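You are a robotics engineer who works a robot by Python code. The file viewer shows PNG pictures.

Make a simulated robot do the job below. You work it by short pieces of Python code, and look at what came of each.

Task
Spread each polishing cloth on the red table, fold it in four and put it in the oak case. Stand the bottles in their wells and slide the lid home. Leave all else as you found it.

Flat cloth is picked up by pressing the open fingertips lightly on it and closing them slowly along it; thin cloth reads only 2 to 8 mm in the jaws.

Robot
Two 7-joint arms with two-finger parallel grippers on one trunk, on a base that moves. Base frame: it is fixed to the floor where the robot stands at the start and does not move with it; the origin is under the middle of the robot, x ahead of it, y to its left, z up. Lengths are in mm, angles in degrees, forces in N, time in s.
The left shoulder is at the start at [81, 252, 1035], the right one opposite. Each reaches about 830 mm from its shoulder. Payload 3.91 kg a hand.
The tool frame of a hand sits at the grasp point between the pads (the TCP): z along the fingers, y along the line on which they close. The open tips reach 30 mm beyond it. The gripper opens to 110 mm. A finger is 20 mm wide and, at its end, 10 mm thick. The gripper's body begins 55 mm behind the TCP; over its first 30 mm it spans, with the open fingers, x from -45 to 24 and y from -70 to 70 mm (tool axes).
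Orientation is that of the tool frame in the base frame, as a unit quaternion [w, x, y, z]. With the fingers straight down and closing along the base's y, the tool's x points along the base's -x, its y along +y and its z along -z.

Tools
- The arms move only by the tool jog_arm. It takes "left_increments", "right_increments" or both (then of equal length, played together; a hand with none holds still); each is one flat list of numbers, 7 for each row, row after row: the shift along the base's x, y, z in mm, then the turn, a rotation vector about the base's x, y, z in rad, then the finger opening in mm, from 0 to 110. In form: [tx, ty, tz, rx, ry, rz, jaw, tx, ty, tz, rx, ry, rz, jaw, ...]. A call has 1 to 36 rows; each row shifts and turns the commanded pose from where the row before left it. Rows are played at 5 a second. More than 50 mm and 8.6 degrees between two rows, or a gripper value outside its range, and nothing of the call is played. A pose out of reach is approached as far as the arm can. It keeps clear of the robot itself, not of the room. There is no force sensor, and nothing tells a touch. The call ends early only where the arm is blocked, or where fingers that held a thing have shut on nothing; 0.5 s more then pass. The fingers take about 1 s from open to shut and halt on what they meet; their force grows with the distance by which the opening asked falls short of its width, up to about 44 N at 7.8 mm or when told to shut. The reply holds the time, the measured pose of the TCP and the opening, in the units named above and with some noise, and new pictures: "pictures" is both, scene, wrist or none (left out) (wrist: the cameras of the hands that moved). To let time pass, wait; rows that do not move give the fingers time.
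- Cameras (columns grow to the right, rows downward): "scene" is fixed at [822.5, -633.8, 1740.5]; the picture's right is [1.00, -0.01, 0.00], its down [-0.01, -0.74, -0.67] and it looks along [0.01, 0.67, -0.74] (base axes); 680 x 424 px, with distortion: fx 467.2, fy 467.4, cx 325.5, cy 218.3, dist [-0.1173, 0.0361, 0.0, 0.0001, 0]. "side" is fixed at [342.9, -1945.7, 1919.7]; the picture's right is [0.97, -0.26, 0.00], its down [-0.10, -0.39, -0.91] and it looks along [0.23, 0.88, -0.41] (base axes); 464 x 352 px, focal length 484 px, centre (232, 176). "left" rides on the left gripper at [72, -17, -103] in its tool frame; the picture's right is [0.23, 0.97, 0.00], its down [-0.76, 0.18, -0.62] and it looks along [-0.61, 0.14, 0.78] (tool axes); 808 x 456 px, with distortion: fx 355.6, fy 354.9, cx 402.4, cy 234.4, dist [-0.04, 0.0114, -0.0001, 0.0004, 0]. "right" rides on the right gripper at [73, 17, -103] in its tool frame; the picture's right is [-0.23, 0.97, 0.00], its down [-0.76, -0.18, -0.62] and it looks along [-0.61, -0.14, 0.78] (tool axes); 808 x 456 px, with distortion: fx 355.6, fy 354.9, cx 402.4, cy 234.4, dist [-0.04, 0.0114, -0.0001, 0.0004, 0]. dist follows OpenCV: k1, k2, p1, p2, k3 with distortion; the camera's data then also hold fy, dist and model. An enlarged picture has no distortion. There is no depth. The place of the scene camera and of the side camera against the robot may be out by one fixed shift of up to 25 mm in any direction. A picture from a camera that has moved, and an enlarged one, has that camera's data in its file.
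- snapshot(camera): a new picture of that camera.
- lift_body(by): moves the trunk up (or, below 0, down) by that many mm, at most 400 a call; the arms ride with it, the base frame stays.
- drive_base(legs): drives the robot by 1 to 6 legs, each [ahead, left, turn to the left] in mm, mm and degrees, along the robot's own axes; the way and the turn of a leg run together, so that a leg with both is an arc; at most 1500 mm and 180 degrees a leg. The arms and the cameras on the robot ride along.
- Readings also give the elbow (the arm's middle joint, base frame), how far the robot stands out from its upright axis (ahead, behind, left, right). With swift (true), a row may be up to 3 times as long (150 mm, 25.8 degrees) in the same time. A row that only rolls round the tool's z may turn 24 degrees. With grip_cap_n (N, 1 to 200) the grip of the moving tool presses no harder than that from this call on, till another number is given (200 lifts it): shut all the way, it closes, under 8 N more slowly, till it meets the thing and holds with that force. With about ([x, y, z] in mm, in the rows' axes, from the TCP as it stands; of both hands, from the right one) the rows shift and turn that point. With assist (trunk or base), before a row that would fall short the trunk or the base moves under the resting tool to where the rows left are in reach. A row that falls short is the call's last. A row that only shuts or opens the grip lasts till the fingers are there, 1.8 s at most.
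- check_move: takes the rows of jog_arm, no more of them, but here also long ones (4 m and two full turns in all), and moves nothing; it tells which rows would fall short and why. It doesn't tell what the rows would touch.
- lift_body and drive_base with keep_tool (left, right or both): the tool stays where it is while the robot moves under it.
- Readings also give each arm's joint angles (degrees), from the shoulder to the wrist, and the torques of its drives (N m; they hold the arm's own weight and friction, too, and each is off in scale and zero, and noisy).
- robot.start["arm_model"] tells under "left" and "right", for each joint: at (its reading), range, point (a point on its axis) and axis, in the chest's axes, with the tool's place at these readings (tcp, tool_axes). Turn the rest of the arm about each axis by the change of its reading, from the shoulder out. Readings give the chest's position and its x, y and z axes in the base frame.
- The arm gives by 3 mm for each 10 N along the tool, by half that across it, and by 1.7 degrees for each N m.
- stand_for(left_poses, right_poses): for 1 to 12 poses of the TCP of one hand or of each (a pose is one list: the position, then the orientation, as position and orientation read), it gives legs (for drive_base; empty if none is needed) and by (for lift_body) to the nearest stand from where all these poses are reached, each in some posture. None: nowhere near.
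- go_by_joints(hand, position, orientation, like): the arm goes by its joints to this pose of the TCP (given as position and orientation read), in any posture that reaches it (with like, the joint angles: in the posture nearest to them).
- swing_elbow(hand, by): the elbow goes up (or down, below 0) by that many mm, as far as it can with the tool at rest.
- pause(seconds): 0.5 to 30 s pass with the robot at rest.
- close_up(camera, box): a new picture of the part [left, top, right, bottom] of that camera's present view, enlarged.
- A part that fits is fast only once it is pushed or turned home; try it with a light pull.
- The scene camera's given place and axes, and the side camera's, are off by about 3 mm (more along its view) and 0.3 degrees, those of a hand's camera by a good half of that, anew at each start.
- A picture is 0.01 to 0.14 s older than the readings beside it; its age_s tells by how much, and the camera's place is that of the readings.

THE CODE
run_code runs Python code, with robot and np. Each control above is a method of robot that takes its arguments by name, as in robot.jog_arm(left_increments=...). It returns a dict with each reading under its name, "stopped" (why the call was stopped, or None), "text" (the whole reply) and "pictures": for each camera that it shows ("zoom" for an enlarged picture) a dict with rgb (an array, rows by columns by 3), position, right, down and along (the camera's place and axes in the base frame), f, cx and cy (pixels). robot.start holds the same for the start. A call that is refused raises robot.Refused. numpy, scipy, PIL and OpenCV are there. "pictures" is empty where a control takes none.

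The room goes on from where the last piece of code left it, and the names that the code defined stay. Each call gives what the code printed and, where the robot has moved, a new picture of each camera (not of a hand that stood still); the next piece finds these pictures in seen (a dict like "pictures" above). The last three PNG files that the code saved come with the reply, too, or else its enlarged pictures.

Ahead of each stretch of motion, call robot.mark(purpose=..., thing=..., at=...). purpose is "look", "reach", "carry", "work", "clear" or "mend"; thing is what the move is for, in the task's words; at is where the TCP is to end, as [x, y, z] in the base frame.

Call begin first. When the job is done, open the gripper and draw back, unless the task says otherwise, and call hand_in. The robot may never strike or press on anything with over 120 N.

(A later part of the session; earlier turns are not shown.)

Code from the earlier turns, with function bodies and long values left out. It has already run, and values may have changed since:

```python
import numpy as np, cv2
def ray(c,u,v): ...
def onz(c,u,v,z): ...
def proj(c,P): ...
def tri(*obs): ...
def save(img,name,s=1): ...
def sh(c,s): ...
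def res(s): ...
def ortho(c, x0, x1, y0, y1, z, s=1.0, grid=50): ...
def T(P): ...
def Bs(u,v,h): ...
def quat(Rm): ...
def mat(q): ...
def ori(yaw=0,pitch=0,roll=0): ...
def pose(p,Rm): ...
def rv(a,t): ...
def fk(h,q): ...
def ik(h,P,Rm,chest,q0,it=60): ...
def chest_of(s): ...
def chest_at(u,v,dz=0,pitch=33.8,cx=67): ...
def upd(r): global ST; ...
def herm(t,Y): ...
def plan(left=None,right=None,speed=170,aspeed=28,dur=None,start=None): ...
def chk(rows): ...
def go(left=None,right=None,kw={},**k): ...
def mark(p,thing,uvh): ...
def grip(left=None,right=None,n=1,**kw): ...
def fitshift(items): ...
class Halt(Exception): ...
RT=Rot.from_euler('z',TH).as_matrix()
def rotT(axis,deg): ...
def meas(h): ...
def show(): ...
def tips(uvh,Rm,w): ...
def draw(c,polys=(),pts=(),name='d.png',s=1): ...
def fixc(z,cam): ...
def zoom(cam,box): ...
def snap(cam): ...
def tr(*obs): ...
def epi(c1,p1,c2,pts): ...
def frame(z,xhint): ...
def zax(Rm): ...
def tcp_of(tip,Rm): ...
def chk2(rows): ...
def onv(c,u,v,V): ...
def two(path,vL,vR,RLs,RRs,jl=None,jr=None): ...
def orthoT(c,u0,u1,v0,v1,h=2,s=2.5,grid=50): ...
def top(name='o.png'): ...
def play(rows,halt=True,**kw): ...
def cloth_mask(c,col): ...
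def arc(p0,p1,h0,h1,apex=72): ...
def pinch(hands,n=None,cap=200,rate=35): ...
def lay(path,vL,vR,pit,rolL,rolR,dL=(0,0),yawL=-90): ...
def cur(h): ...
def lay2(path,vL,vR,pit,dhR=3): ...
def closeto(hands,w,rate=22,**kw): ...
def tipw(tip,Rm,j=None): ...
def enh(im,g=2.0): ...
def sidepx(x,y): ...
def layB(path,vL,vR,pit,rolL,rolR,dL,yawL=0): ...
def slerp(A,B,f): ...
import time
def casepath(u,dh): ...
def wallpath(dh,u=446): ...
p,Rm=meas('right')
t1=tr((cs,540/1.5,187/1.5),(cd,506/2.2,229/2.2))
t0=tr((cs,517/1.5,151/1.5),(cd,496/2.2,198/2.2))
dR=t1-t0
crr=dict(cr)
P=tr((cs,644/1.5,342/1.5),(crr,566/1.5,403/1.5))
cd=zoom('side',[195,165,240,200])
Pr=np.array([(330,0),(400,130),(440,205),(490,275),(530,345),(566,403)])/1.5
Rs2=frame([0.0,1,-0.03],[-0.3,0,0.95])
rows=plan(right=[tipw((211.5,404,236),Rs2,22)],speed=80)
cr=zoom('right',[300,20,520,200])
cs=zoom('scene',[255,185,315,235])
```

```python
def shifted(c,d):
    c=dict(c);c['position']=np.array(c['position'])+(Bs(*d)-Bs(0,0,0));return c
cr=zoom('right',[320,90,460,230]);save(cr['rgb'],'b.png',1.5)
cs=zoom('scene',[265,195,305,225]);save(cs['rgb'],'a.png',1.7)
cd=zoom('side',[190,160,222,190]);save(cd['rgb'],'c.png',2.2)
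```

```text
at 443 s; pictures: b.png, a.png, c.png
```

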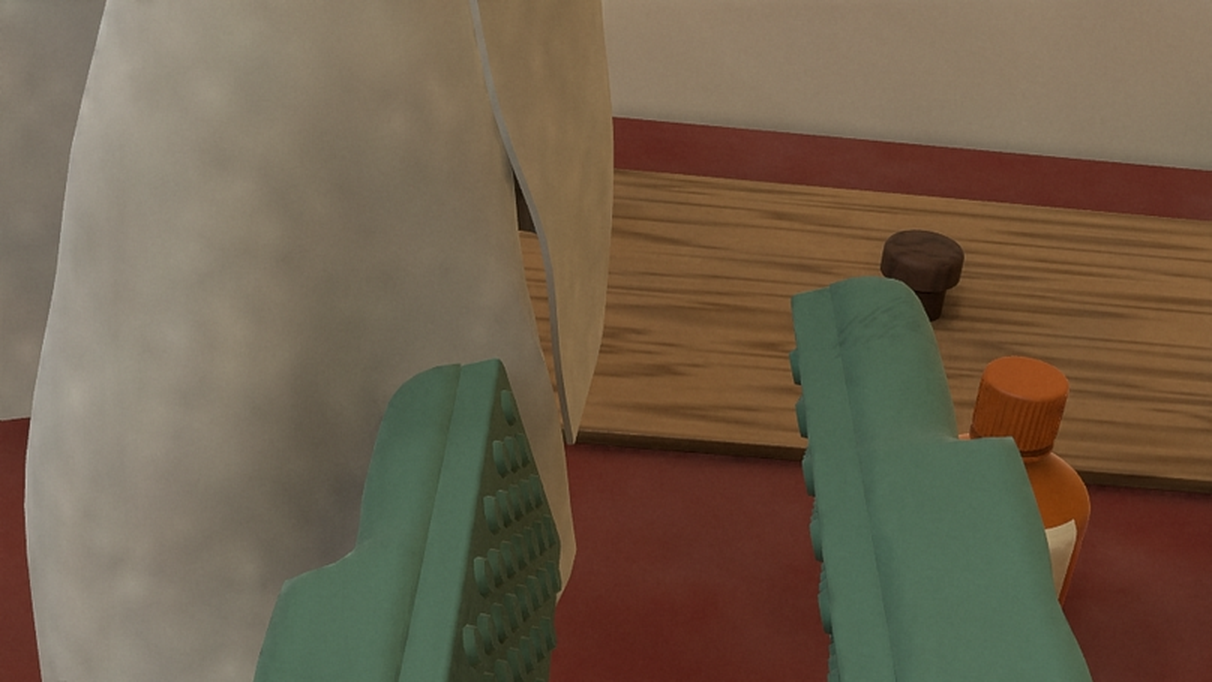

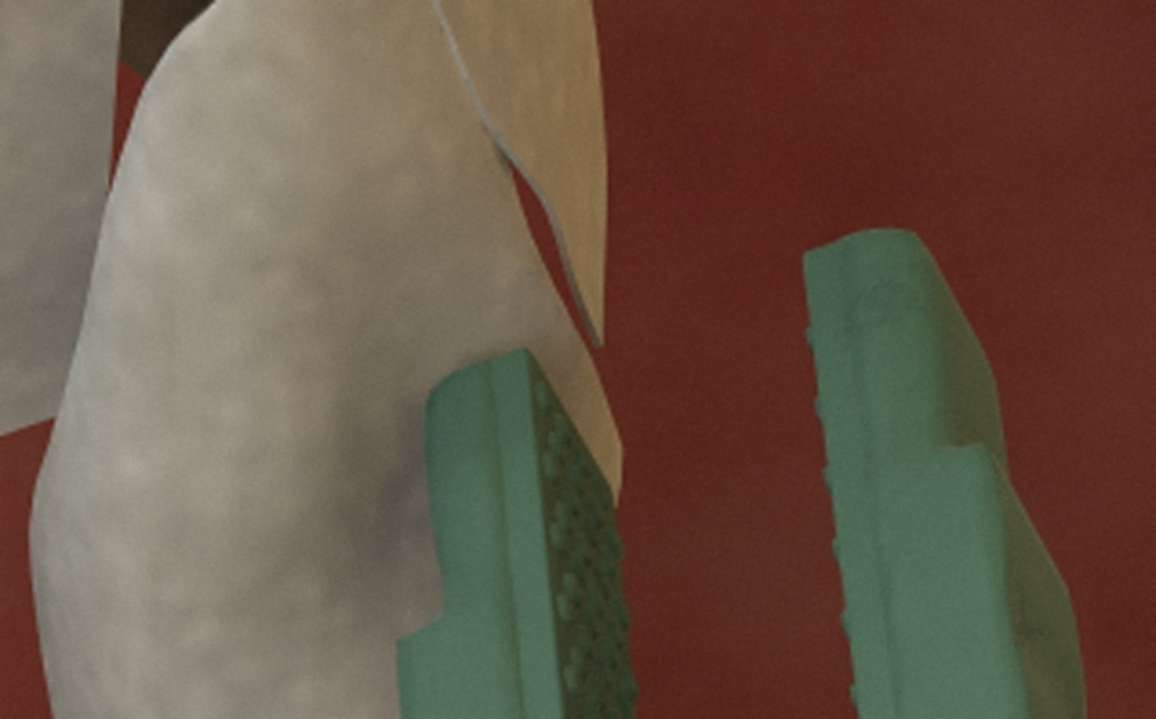

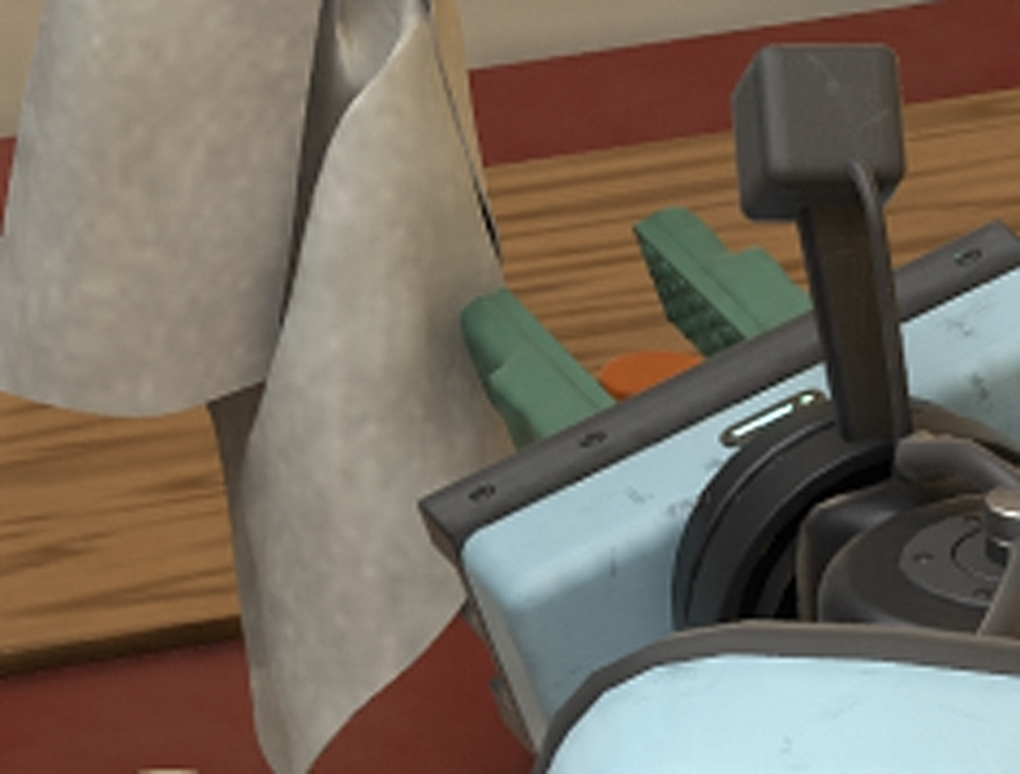

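```python
mark('reach','white polishing cloth: neighbouring corner',(186,412,200))
Rs3=frame([0.0,1,-0.03],[0,0,1])
rows=plan(right=[tipw((236,402,212),Rs3,50),tipw((243,440,199),Rs3,56),tipw((215,443,199),Rs3,56),tipw((184,443,199),Rs3,56)],speed=[70,70,60,50])
if chk2(rows): play(rows)
show();time.sleep(0.8)
cr=zoom('right',[230,0,560,260]);save(cr['rgb'],'b.png',1.5)
cs=zoom('scene',[235,175,315,250]);save(cs['rgb'],'a.png',1.7)
cd=zoom('side',[178,145,228,198]);save(cd['rgb'],'c.png',2.2)
```

```text
12 every row is in reach
left uvh [172.1 413.7 452.5] err [-0.9 -0.2 -0.2] z [0.06, -0.97, -0.25] y [1.0, 0.05, 0.06] w 2.1 q [ 96.  56. -70. 110. 140. -43. -53.] elb [-38.8 819.9 423.9] tq [14.7  0.8  9.2 -1.3  0.3  0.5 -0.1]
right uvh [183.4 412.7 200. ] err [-0.6 -0.4  0.1] z [-0.0, 1.0, -0.03] y [1.0, 0.0, 0.0] w 55.4 q [ 66.  20. -77.  83. -29.  30. -98.] elb [ 10.6 -29.2 251.1] tq [16.7 -0.8  8.1  4.9  0.5  0.3 -0.1]
t 445.4 base [287.5, -133.7, 7.0] chest [-268.8  309.9  446.5] [0.96, 0.12, -0.23]
at 446 s; pictures: scene, right, side, b.png, a.png, c.png
```

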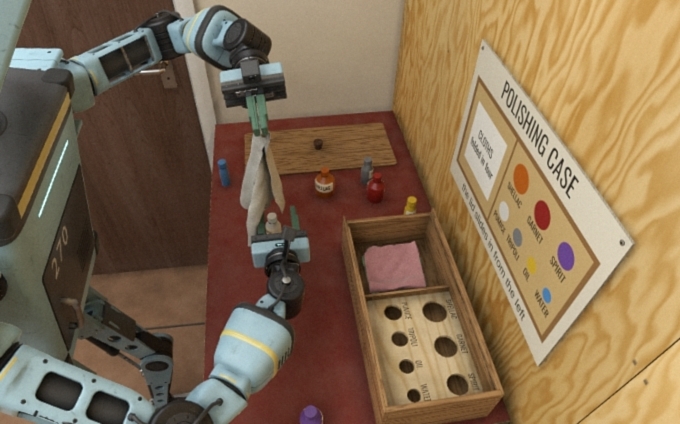

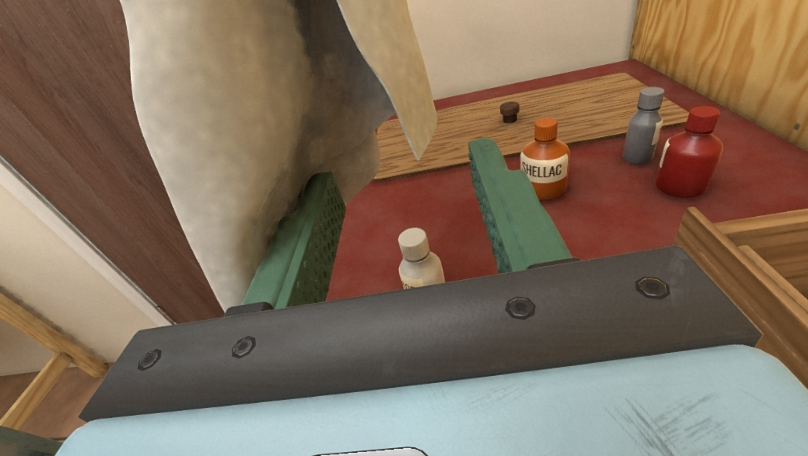

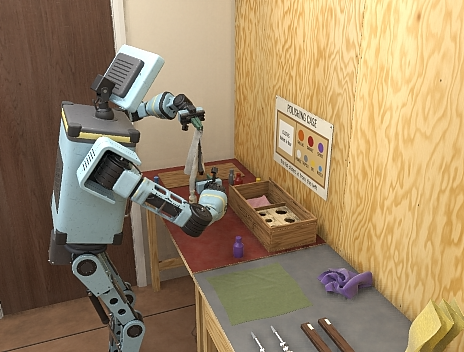

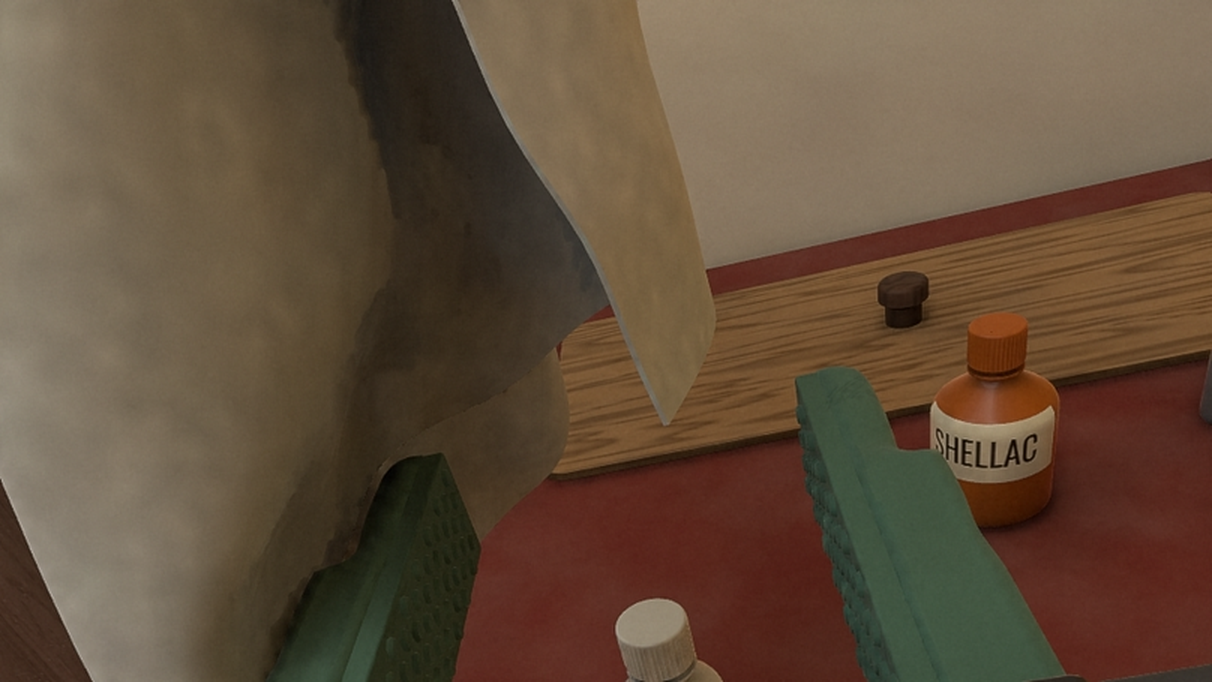

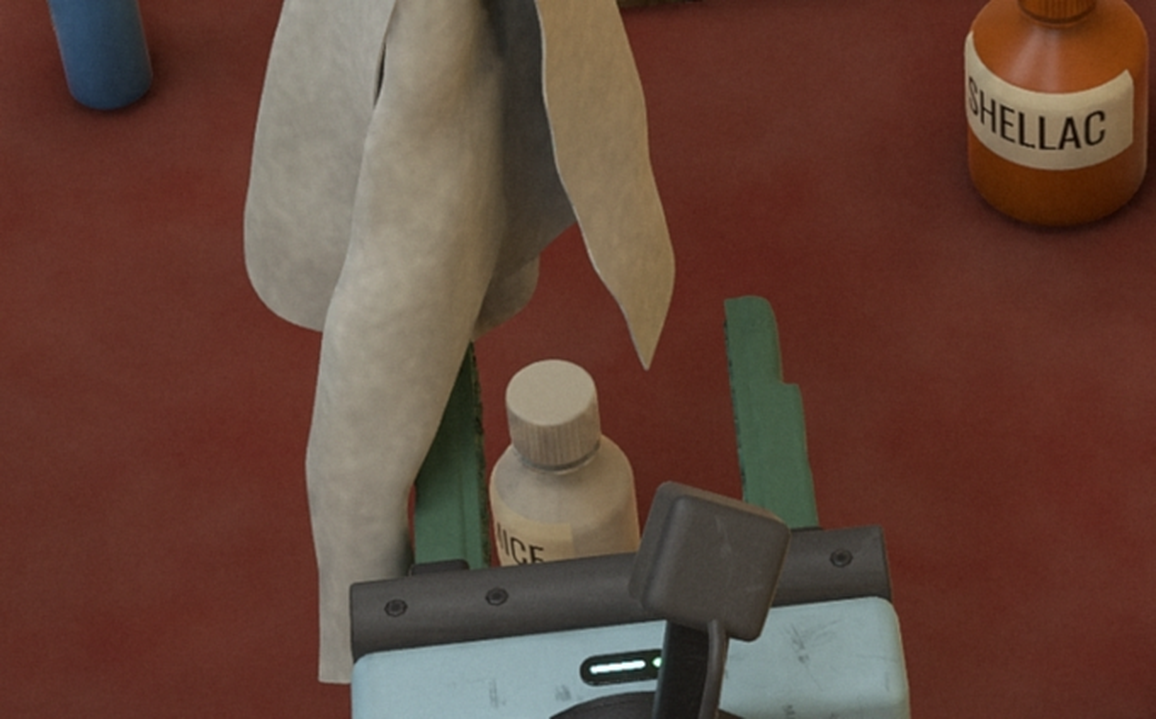

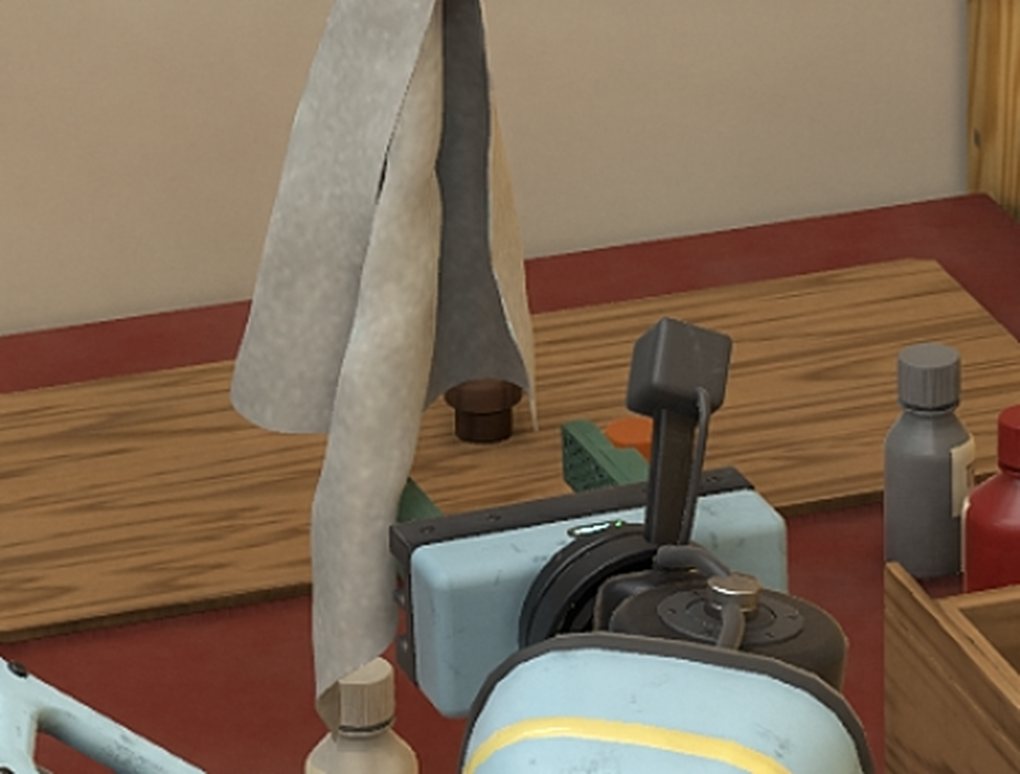

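```python
P=tr((cs,647/1.7,370/1.7),(cd,537/2.2,432/2.2))-dR;print(P)
P2=tr((cs,647/1.7,370/1.7),(shifted(cr,dR),667/1.5,425/1.5))-dR;print(P2)
print('back',tr((cs,674/1.7,272/1.7),(shifted(cr,dR),716/1.5,320/1.5))-dR)
Pd=np.array([(537,432),(520,360),(497,290),(489,200),(486,60)])/2.2
for p_ in [(620,310),(590,255),(556,160)]:
    b=epi(cs,(p_[0]/1.7,p_[1]/1.7),cd,Pd);print('edge1',np.round(b[0]-dR),round(b[1],1))
```

```text
[195.5 409.9 216.3] [1.0, 1.0]
[193.  410.9 223.5]
[196.4 412.  213.3] [0.1, 0.1]
[193.9 412.9 220.4]
[204.5 441.1 212.8] [0.3, 0.3]
back [202.  442.  219.9]
edge1 [189. 413. 240.] 0.1
edge1 [184. 411. 259.] 0.1
edge1 [180. 411. 288.] 0.0
at 446 s; pictures: none, as the robot has not moved
```

```python
Rs4=frame([0.12,1,-0.03],[-0.18,0,1])
rows=plan(right=[tipw((192,440,222),slerp(Rs3,Rs4,0.6),50),tipw((196,439,235),Rs4,34)],speed=45,dur=[0.6,0.6])
if chk2(rows): play(rows)
cr=zoom('right',[230,0,560,260]);save(cr['rgb'],'b.png',1.3)
cs=zoom('scene',[235,175,315,250]);save(cs['rgb'],'a.png',1.5)
show()
```

```text
6 every row is in reach
left uvh [172.2 413.7 452.5] err [-0.8 -0.2 -0.2] z [0.06, -0.97, -0.25] y [1.0, 0.05, 0.06] w 2.1 q [ 96.  56. -70. 110. 140. -43. -53.] elb [-38.8 819.9 423.9] tq [14.3  0.4  9.2 -1.2  0.4  0.5 -0.1]
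right uvh [191.9 408.3 235.8] err [-0.5 -0.9 -0.1] z [0.12, 0.99, -0.03] y [0.98, -0.11, 0.18] w 33.5 q [ 68.  23. -76.  91. -34.  19. -99.] elb [ 13.7 -45.8 263.2] tq [16.7 -1.   8.8  4.9  0.2  0.1 -0.1]
t 447.9 base [287.5, -133.7, 7.0] chest [-268.7  310.   446.5] [0.96, 0.12, -0.23]
at 448 s; pictures: scene, right, side, b.png, a.png
```

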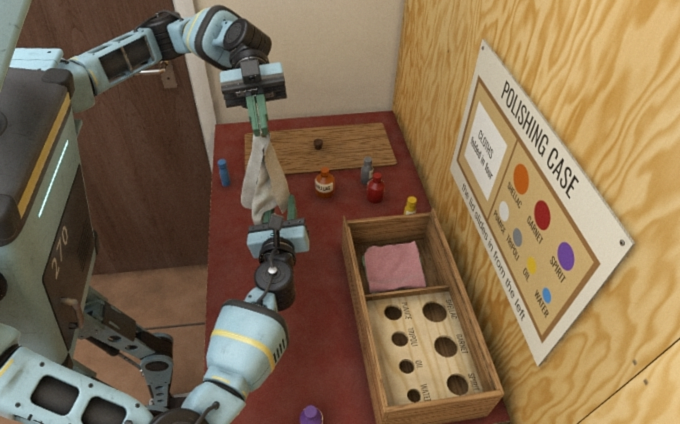

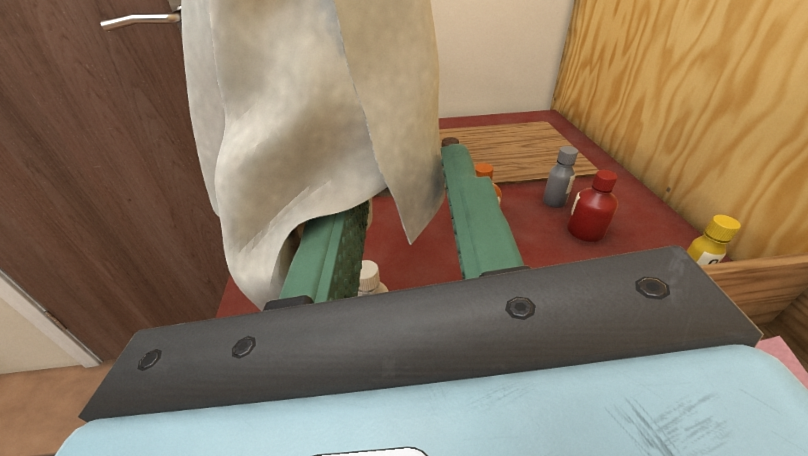

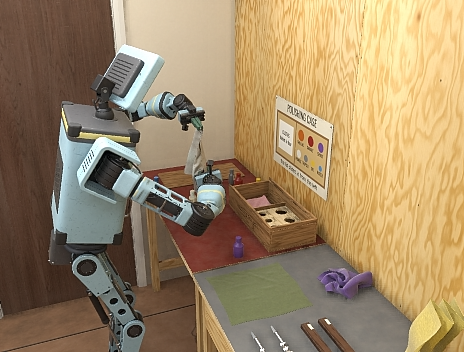

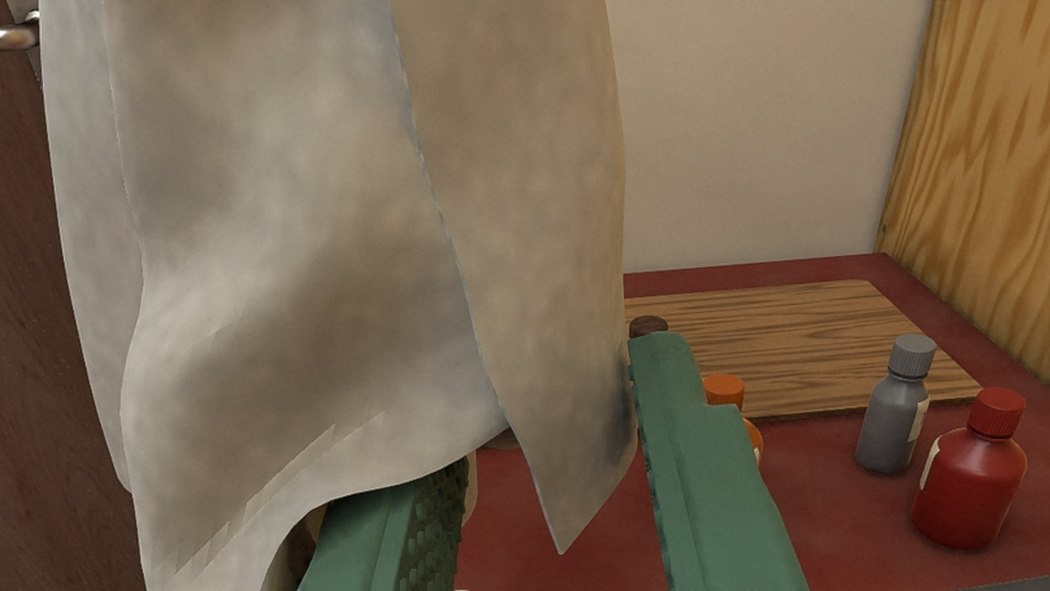

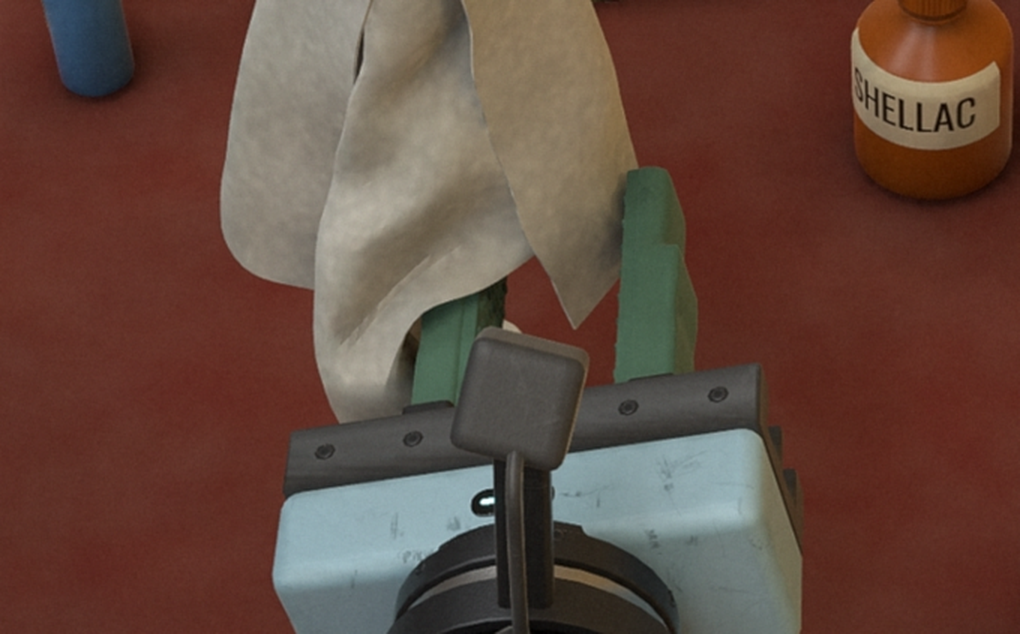

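```python
p,Rm=meas('right');crs=shifted(cr,dR)
def tool(uvh): return np.round(Rm.T@(Bs(*(np.array(uvh)-dR))-p),1)
print('P',tool(tr((cs,575/1.5,329/1.5),(crs,562/1.3,554/1.3))))
Pr=np.array([(510,427),(470,455),(415,480),(330,502),(290,535)])/1.3
for p_ in [(532,257),(505,278),(470,292),(430,310)]:
    b=epi(cs,(p_[0]/1.5,p_[1]/1.5),crs,Pr);print('edge3 drape',tool(b[0]),round(b[1],1))
Pr=np.array([(562,554),(600,510),(633,460),(638,430)])/1.3
for p_ in [(595,303),(617,277)]:
    b=epi(cs,(p_[0]/1.5,p_[1]/1.5),crs,Pr);print('edge3 wing',tool(b[0]),round(b[1],1))
Pr=np.array([(562,554),(510,427),(470,300),(410,100)])/1.3
for p_ in [(555,290),(535,252),(505,180)]:
    b=epi(cs,(p_[0]/1.5,p_[1]/1.5),crs,Pr);print('edge1',tool(b[0]),round(b[1],1))
```

```text
[197.4 410.7 213.2] [0.3, 0.3]
P [-15.6  -0.2   4.1]
edge3 drape [ 9.3 -4.9  5.8] 0.0
edge3 drape [ 10.4 -10.9  -1.2] 0.0
edge3 drape [ 10.  -19.4  -4. ] 0.0
edge3 drape [ 15.  -27.2 -13.3] 0.0
edge3 wing [ 25.4  16.5 -29.4] 0.0
edge3 wing [-110.7  -18.3  119. ] 0.0
edge1 [ 1.6 -0.9  1.3] 0.0
edge1 [18.  -1.4 -1.8] 0.0
edge1 [47.1 -0.7 -7. ] 0.0
at 448 s; pictures: none, as the robot has not moved
```

```python
rows=plan(right=[tipw((232,436,233),Rs4,22)],speed=40)
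if chk2(rows): play(rows)
time.sleep(0.6)
cr=zoom('right',[230,0,560,300]);save(cr['rgb'],'b.png',1.3)
cs=zoom('scene',[245,175,325,250]);save(cs['rgb'],'a.png',1.5)
cd=zoom('side',[183,145,233,198]);save(cd['rgb'],'c.png',2)
show()
```

```text
5 every row is in reach
left uvh [172.4 413.8 452.6] err [-0.7 -0.1 -0.1] z [0.06, -0.97, -0.25] y [1.0, 0.05, 0.06] w 2.1 q [ 96.  56. -70. 110. 140. -43. -53.] elb [-38.8 819.9 423.9] tq [14.1  0.3  9.4 -1.2  0.4  0.5 -0.1]
right uvh [227.5 405.9 234.3] err [-0.9 -0.3  0.4] z [0.11, 0.99, -0.03] y [0.98, -0.11, 0.18] w 22.6 q [  69.   20.  -73.   82.  -33.   26. -101.] elb [ 20.5 -28.4 263.9] tq [17.6 -0.9  8.2  4.9  0.5  0.1 -0.1]
t 449.6 base [287.5, -133.7, 7.0] chest [-268.6  310.   446.5] [0.96, 0.12, -0.23]
at 450 s; pictures: scene, right, side, b.png, a.png, c.png
```

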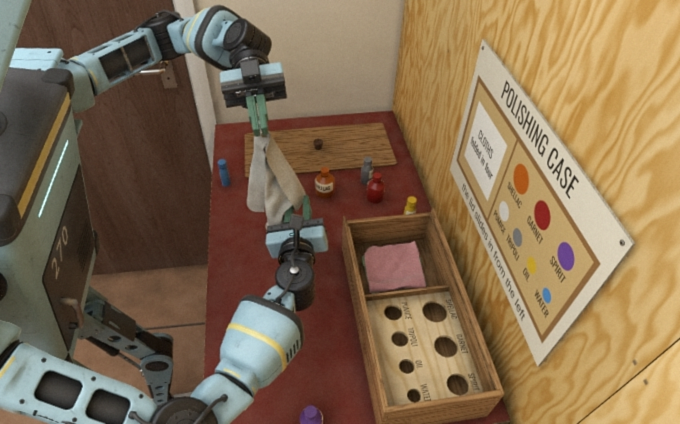

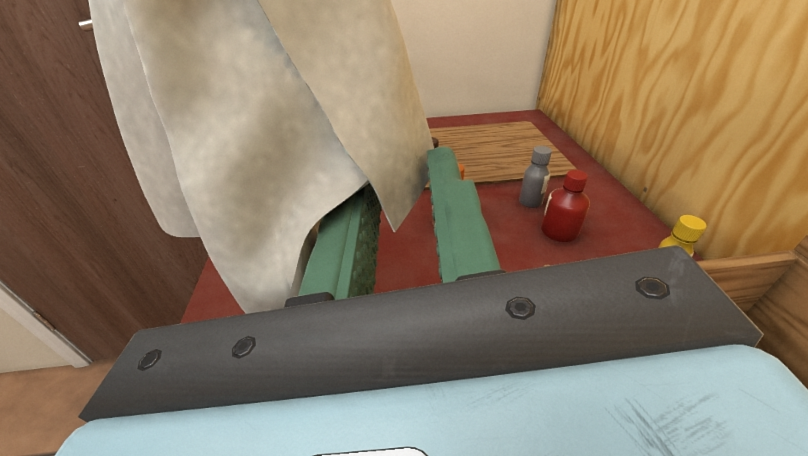

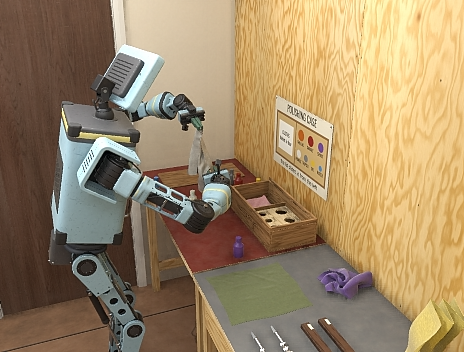

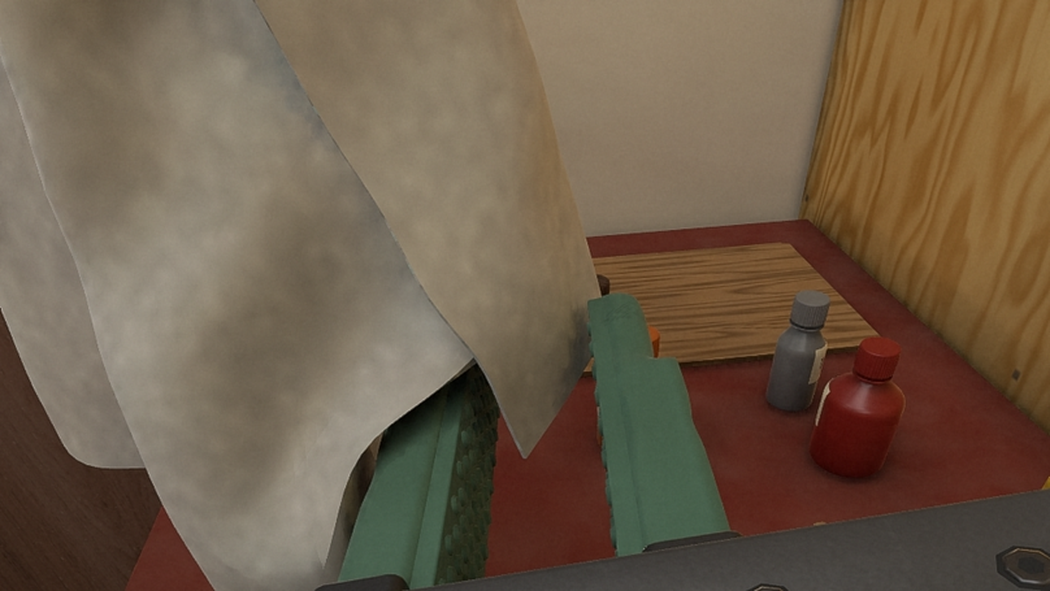

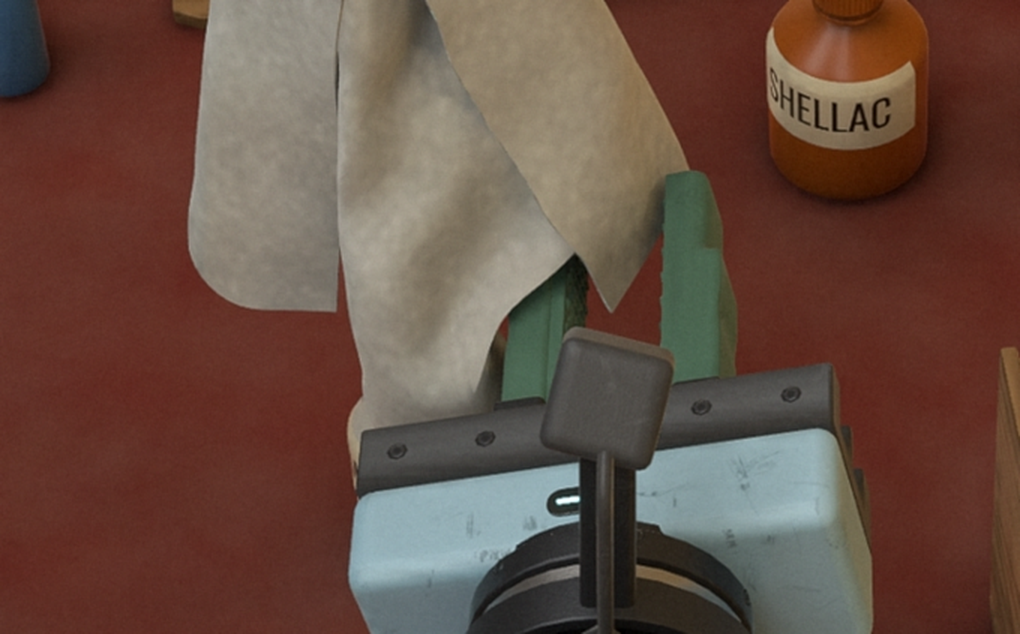

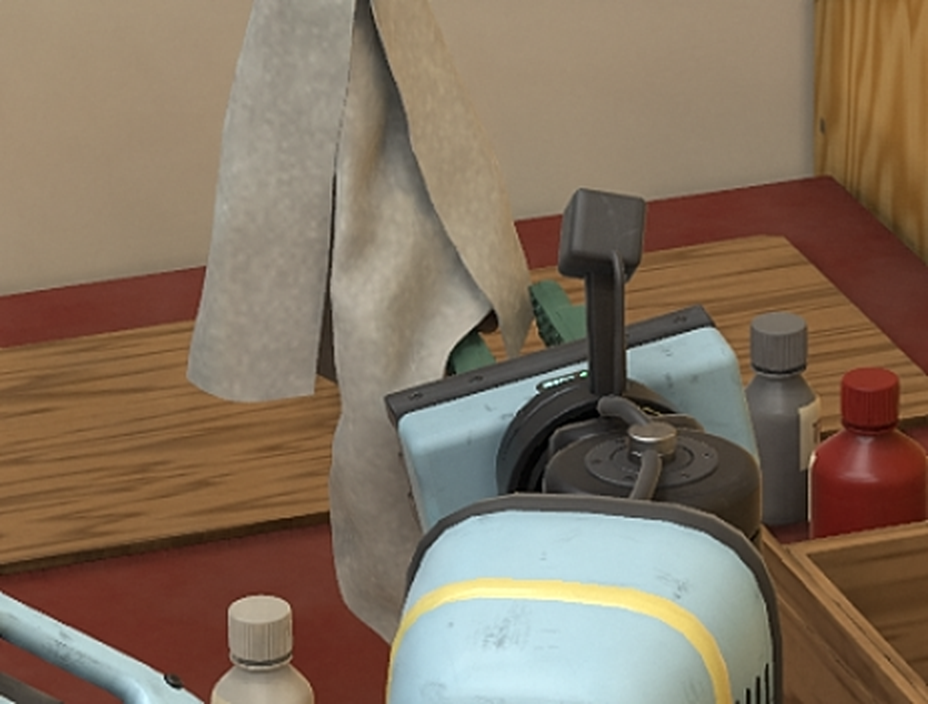

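```python
p,Rm=meas('right');crs=shifted(cr,dR)
print('P',tool(tr((cs,612/1.5,311/1.5),(cd,511/2,359/2))),tool(tr((cs,612/1.5,311/1.5),(crs,526/1.3,459/1.3))))
Pd=np.array([(492,312),(470,333),(452,350),(445,375)])/2
for p_ in [(575,255),(555,270),(535,290),(512,312)]:
    b=epi(cs,(p_[0]/1.5,p_[1]/1.5),cd,Pd);print('drape',tool(b[0]),round(b[1],1))
Pd=np.array([(511,359),(525,335),(531,300),(528,270)])/2
for p_ in [(630,283),(650,253),(662,232)]:
    b=epi(cs,(p_[0]/1.5,p_[1]/1.5),cd,Pd);print('wing bottom',tool(b[0]),round(b[1],1))
Pd=np.array([(511,359),(495,315),(460,255),(420,180)])/2
for p_ in [(595,283),(576,252),(535,195)]:
    b=epi(cs,(p_[0]/1.5,p_[1]/1.5),cd,Pd);print('edge1',tool(b[0]),round(b[1],1))
z=zoom('side',[203,163,223,178]);save(z['rgb'],'a.png',2)
```

```text
[225.6 401.5 227.2] [1.6, 1.6]
[227.3 412.  214.4] [0.1, 0.1]
P [ 0.6 -3.9 -4. ] [-11.7  -5.7   7. ]
drape [20.1 -7.6 -4. ] 0.6
drape [ 22.8 -11.  -11.6] 0.0
drape [ 23.9 -15.2 -18.5] 0.0
drape [ 24.4 -20.4 -25.2] 0.0
wing bottom [ 7.3  2.4 -2.5] 1.2
wing bottom [-2.6  4.5 17.3] 1.4
wing bottom [-8.3  6.1 30. ] 1.3
edge1 [ 6.3 -5.5 -0.9] 0.0
edge1 [18.8 -7.2 -2.3] 0.0
edge1 [ 37.6 -12.6  -0.7] 0.1
at 450 s; pictures: a.png
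```

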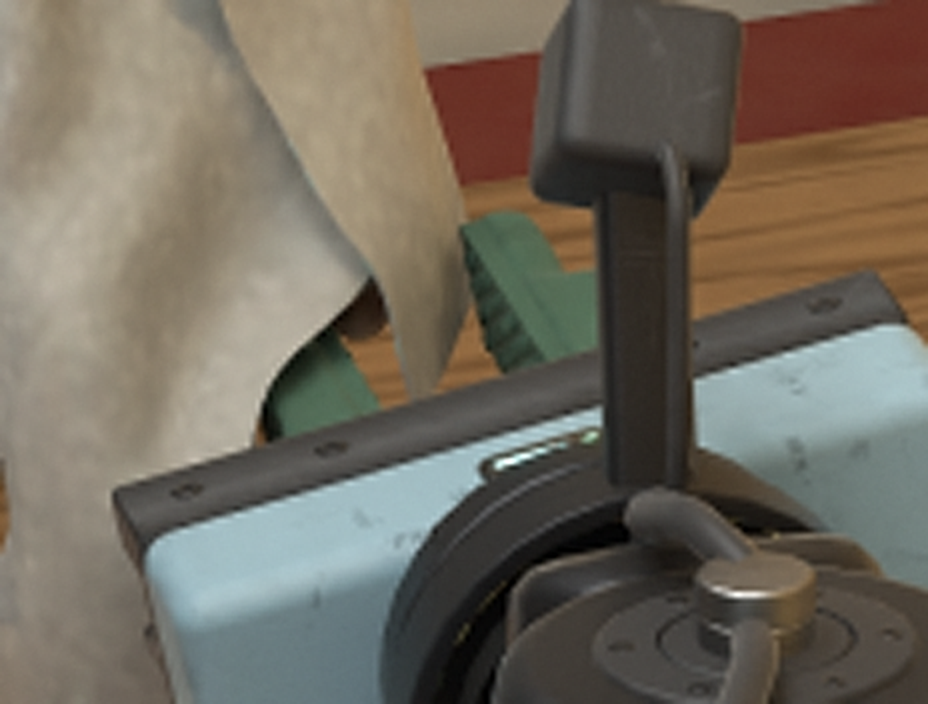

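```python
pinch(['right'],rate=30);show()
mark('work','white polishing cloth: spread it',(200,290,345))
rows=plan(right=[tipw((225,395,262),Rs4),tipw((205,325,330),frame([0.05,0.9,-0.4],[0,0.4,1]))],speed=100)
if chk2(rows): play(rows)
show();time.sleep(0.8)
cr=snap('right');save(cr['rgb'],'b.png',1)
cs=zoom('scene',[215,115,345,270]);save(cs['rgb'],'a.png',1.7)
cd=zoom('side',[170,115,240,205]);save(cd['rgb'],'c.png',2)
```

```text
left uvh [172.2 413.7 452.6] err [-0.8 -0.2 -0.1] z [0.06, -0.97, -0.25] y [1.0, 0.05, 0.06] w 2.1 q [ 96.  56. -70. 110. 140. -43. -53.] elb [-38.8 819.9 423.9] tq [14.3  0.5  9.3 -1.2  0.4  0.5 -0.1]
right uvh [228.  405.6 233.9] err [-0.4 -0.6  0. ] z [0.12, 0.99, -0.03] y [0.98, -0.11, 0.18] w 2.1 q [  68.   20.  -73.   82.  -33.   26. -100.] elb [ 19.8 -28.1 264.2] tq [17.4 -0.6  8.3  5.2  0.4  0.1 -0.1]
t 451.9 base [287.5, -133.7, 7.0] chest [-268.7  310.   446.5] [0.96, 0.12, -0.23]
8 every row is in reach
left uvh [172.4 413.8 452.3] err [-0.7 -0.1 -0.4] z [0.06, -0.97, -0.25] y [1.0, 0.05, 0.06] w 2.1 q [ 96.  56. -70. 110. 140. -43. -53.] elb [-38.8 819.9 423.9] tq [15.   0.6  9.4 -1.3  0.4  0.5 -0. ]
right uvh [203.5 296.4 342.3] err [ 0.  -1.2  0.1] z [0.05, 0.91, -0.41] y [1.0, -0.05, 0.02] w 2.1 q [ 109.   40. -101.  102.  -34.   28.  -62.] elb [  25.3 -131.6  461. ] tq [17.1 -0.1  9.8  0.3  0.5 -0.4 -0.2]
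t 454.1 base [287.5, -133.7, 7.0] chest [-268.7  310.   446.5] [0.96, 0.12, -0.23]
at 456 s; pictures: scene, right, side, b.png, a.png, c.png
```

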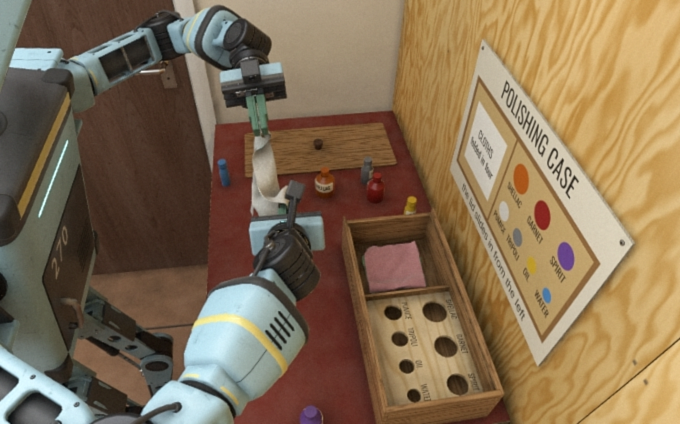

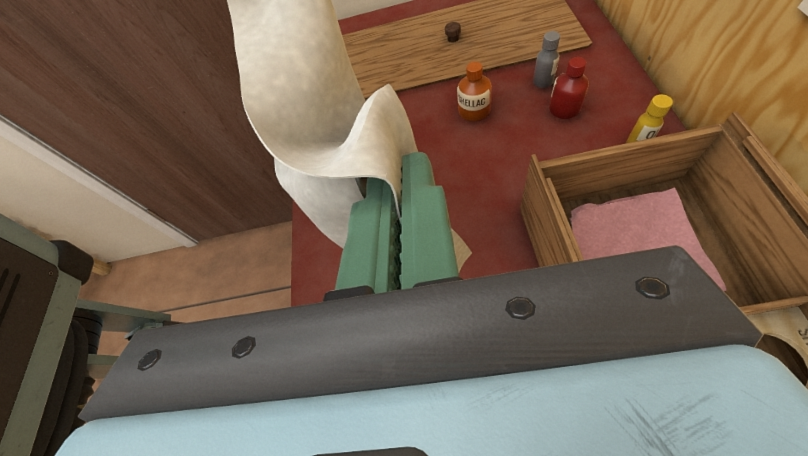

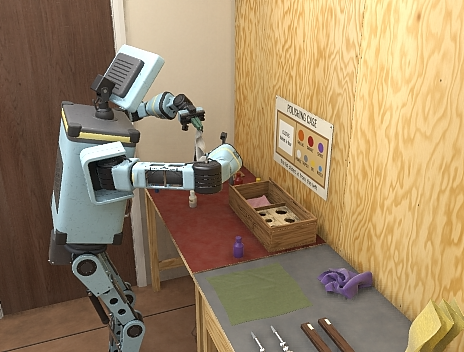

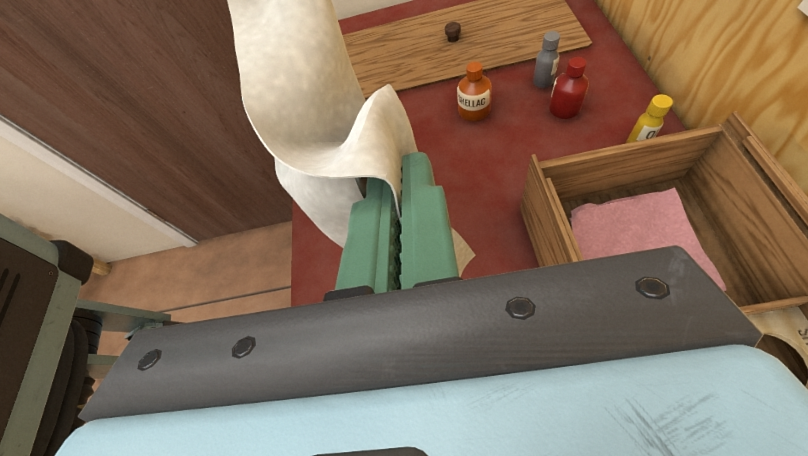

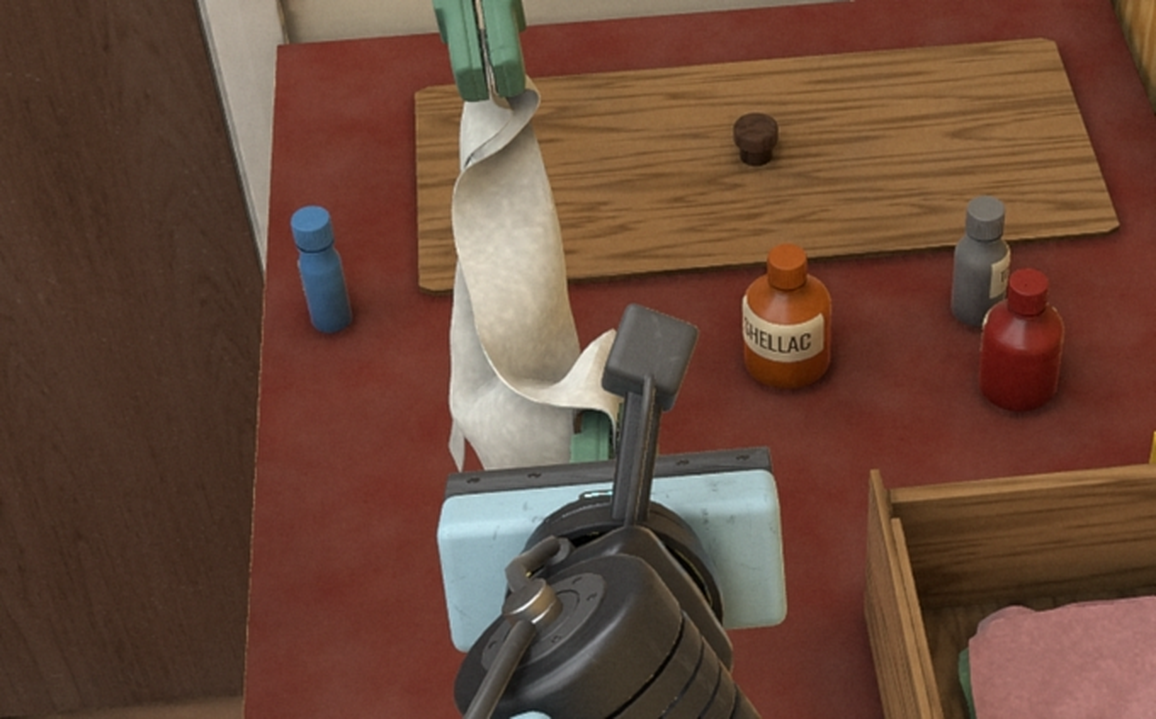

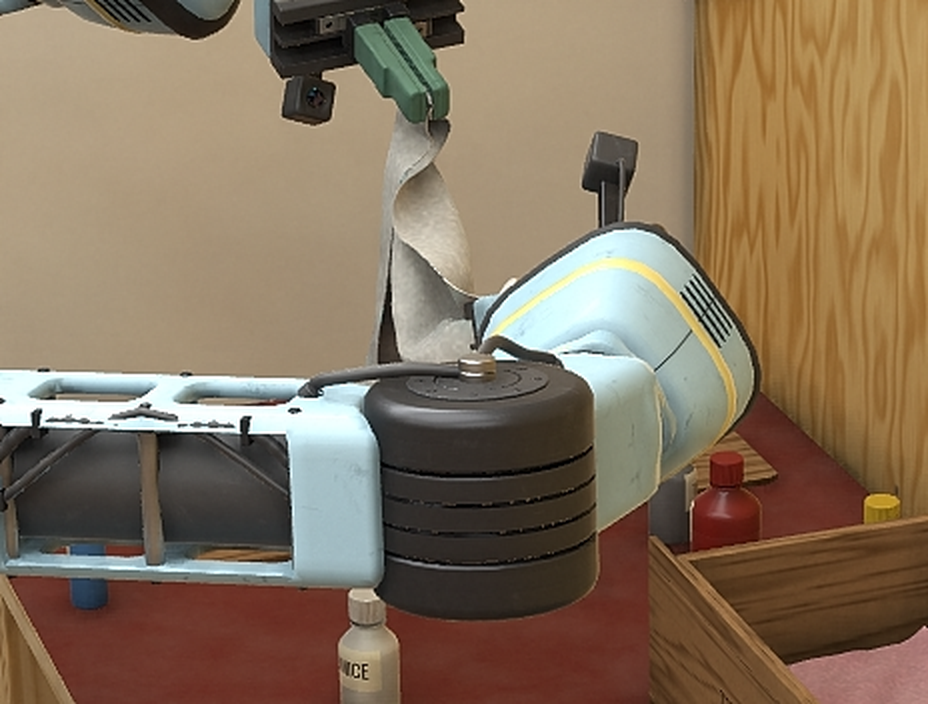

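```python
mark('work','white polishing cloth: spread it',(225,400,375))
rows=plan(left=[tipw((185,392,410),ori(yaw=-125,roll=-42,pitch=8)),tipw((205,396,370),ori(yaw=-170,roll=-20,pitch=12)),tipw((225,398,345),ori(yaw=-212,roll=-12,pitch=15))],
          right=[tipw((205,270,345),ori(yaw=-90,roll=48,pitch=5)),tipw((215,220,345),ori(yaw=-90,roll=30,pitch=10)),tipw((225,192,343),ori(yaw=-90,roll=18,pitch=15))],speed=120,aspeed=36)
if chk2(rows): play(rows)
show();time.sleep(1.5)
cr=snap('right');cl=snap('left');save(np.vstack([cl['rgb'],cr['rgb']]),'b.png',1)
cd=zoom('side',[170,135,265,245]);save(cd['rgb'],'c.png',2)
```

```text
24 every row is in reach
left uvh [216.4 403.8 373.2] err [-0.9 -0.3 -0.1] z [0.25, -0.2, -0.95] y [-0.53, -0.85, 0.04] w 2.1 q [ 116.   33.  -87.  102.   93.  -81. -141.] elb [ 37.8 719.2 508.2] tq [16.8 -1.   9.1 -2.8 -0.2  0.2 -0.1]
right uvh [217.  182.2 371.1] err [-0.4 -0.7  0.6] z [0.25, 0.31, -0.92] y [0.97, -0.04, 0.25] w 2.1 q [ 143.   35. -124.  106.  -64.   52.  -32.] elb [ -16.7 -113.4  611.1] tq [15.5 -1.6  8.  -2.5 -0.1 -0.4 -0.2]
t 461.0 base [287.5, -133.7, 7.0] chest [-268.5  309.9  446.4] [0.96, 0.12, -0.24]
at 461 s; pictures: scene, right, left, side, b.png, c.png
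```

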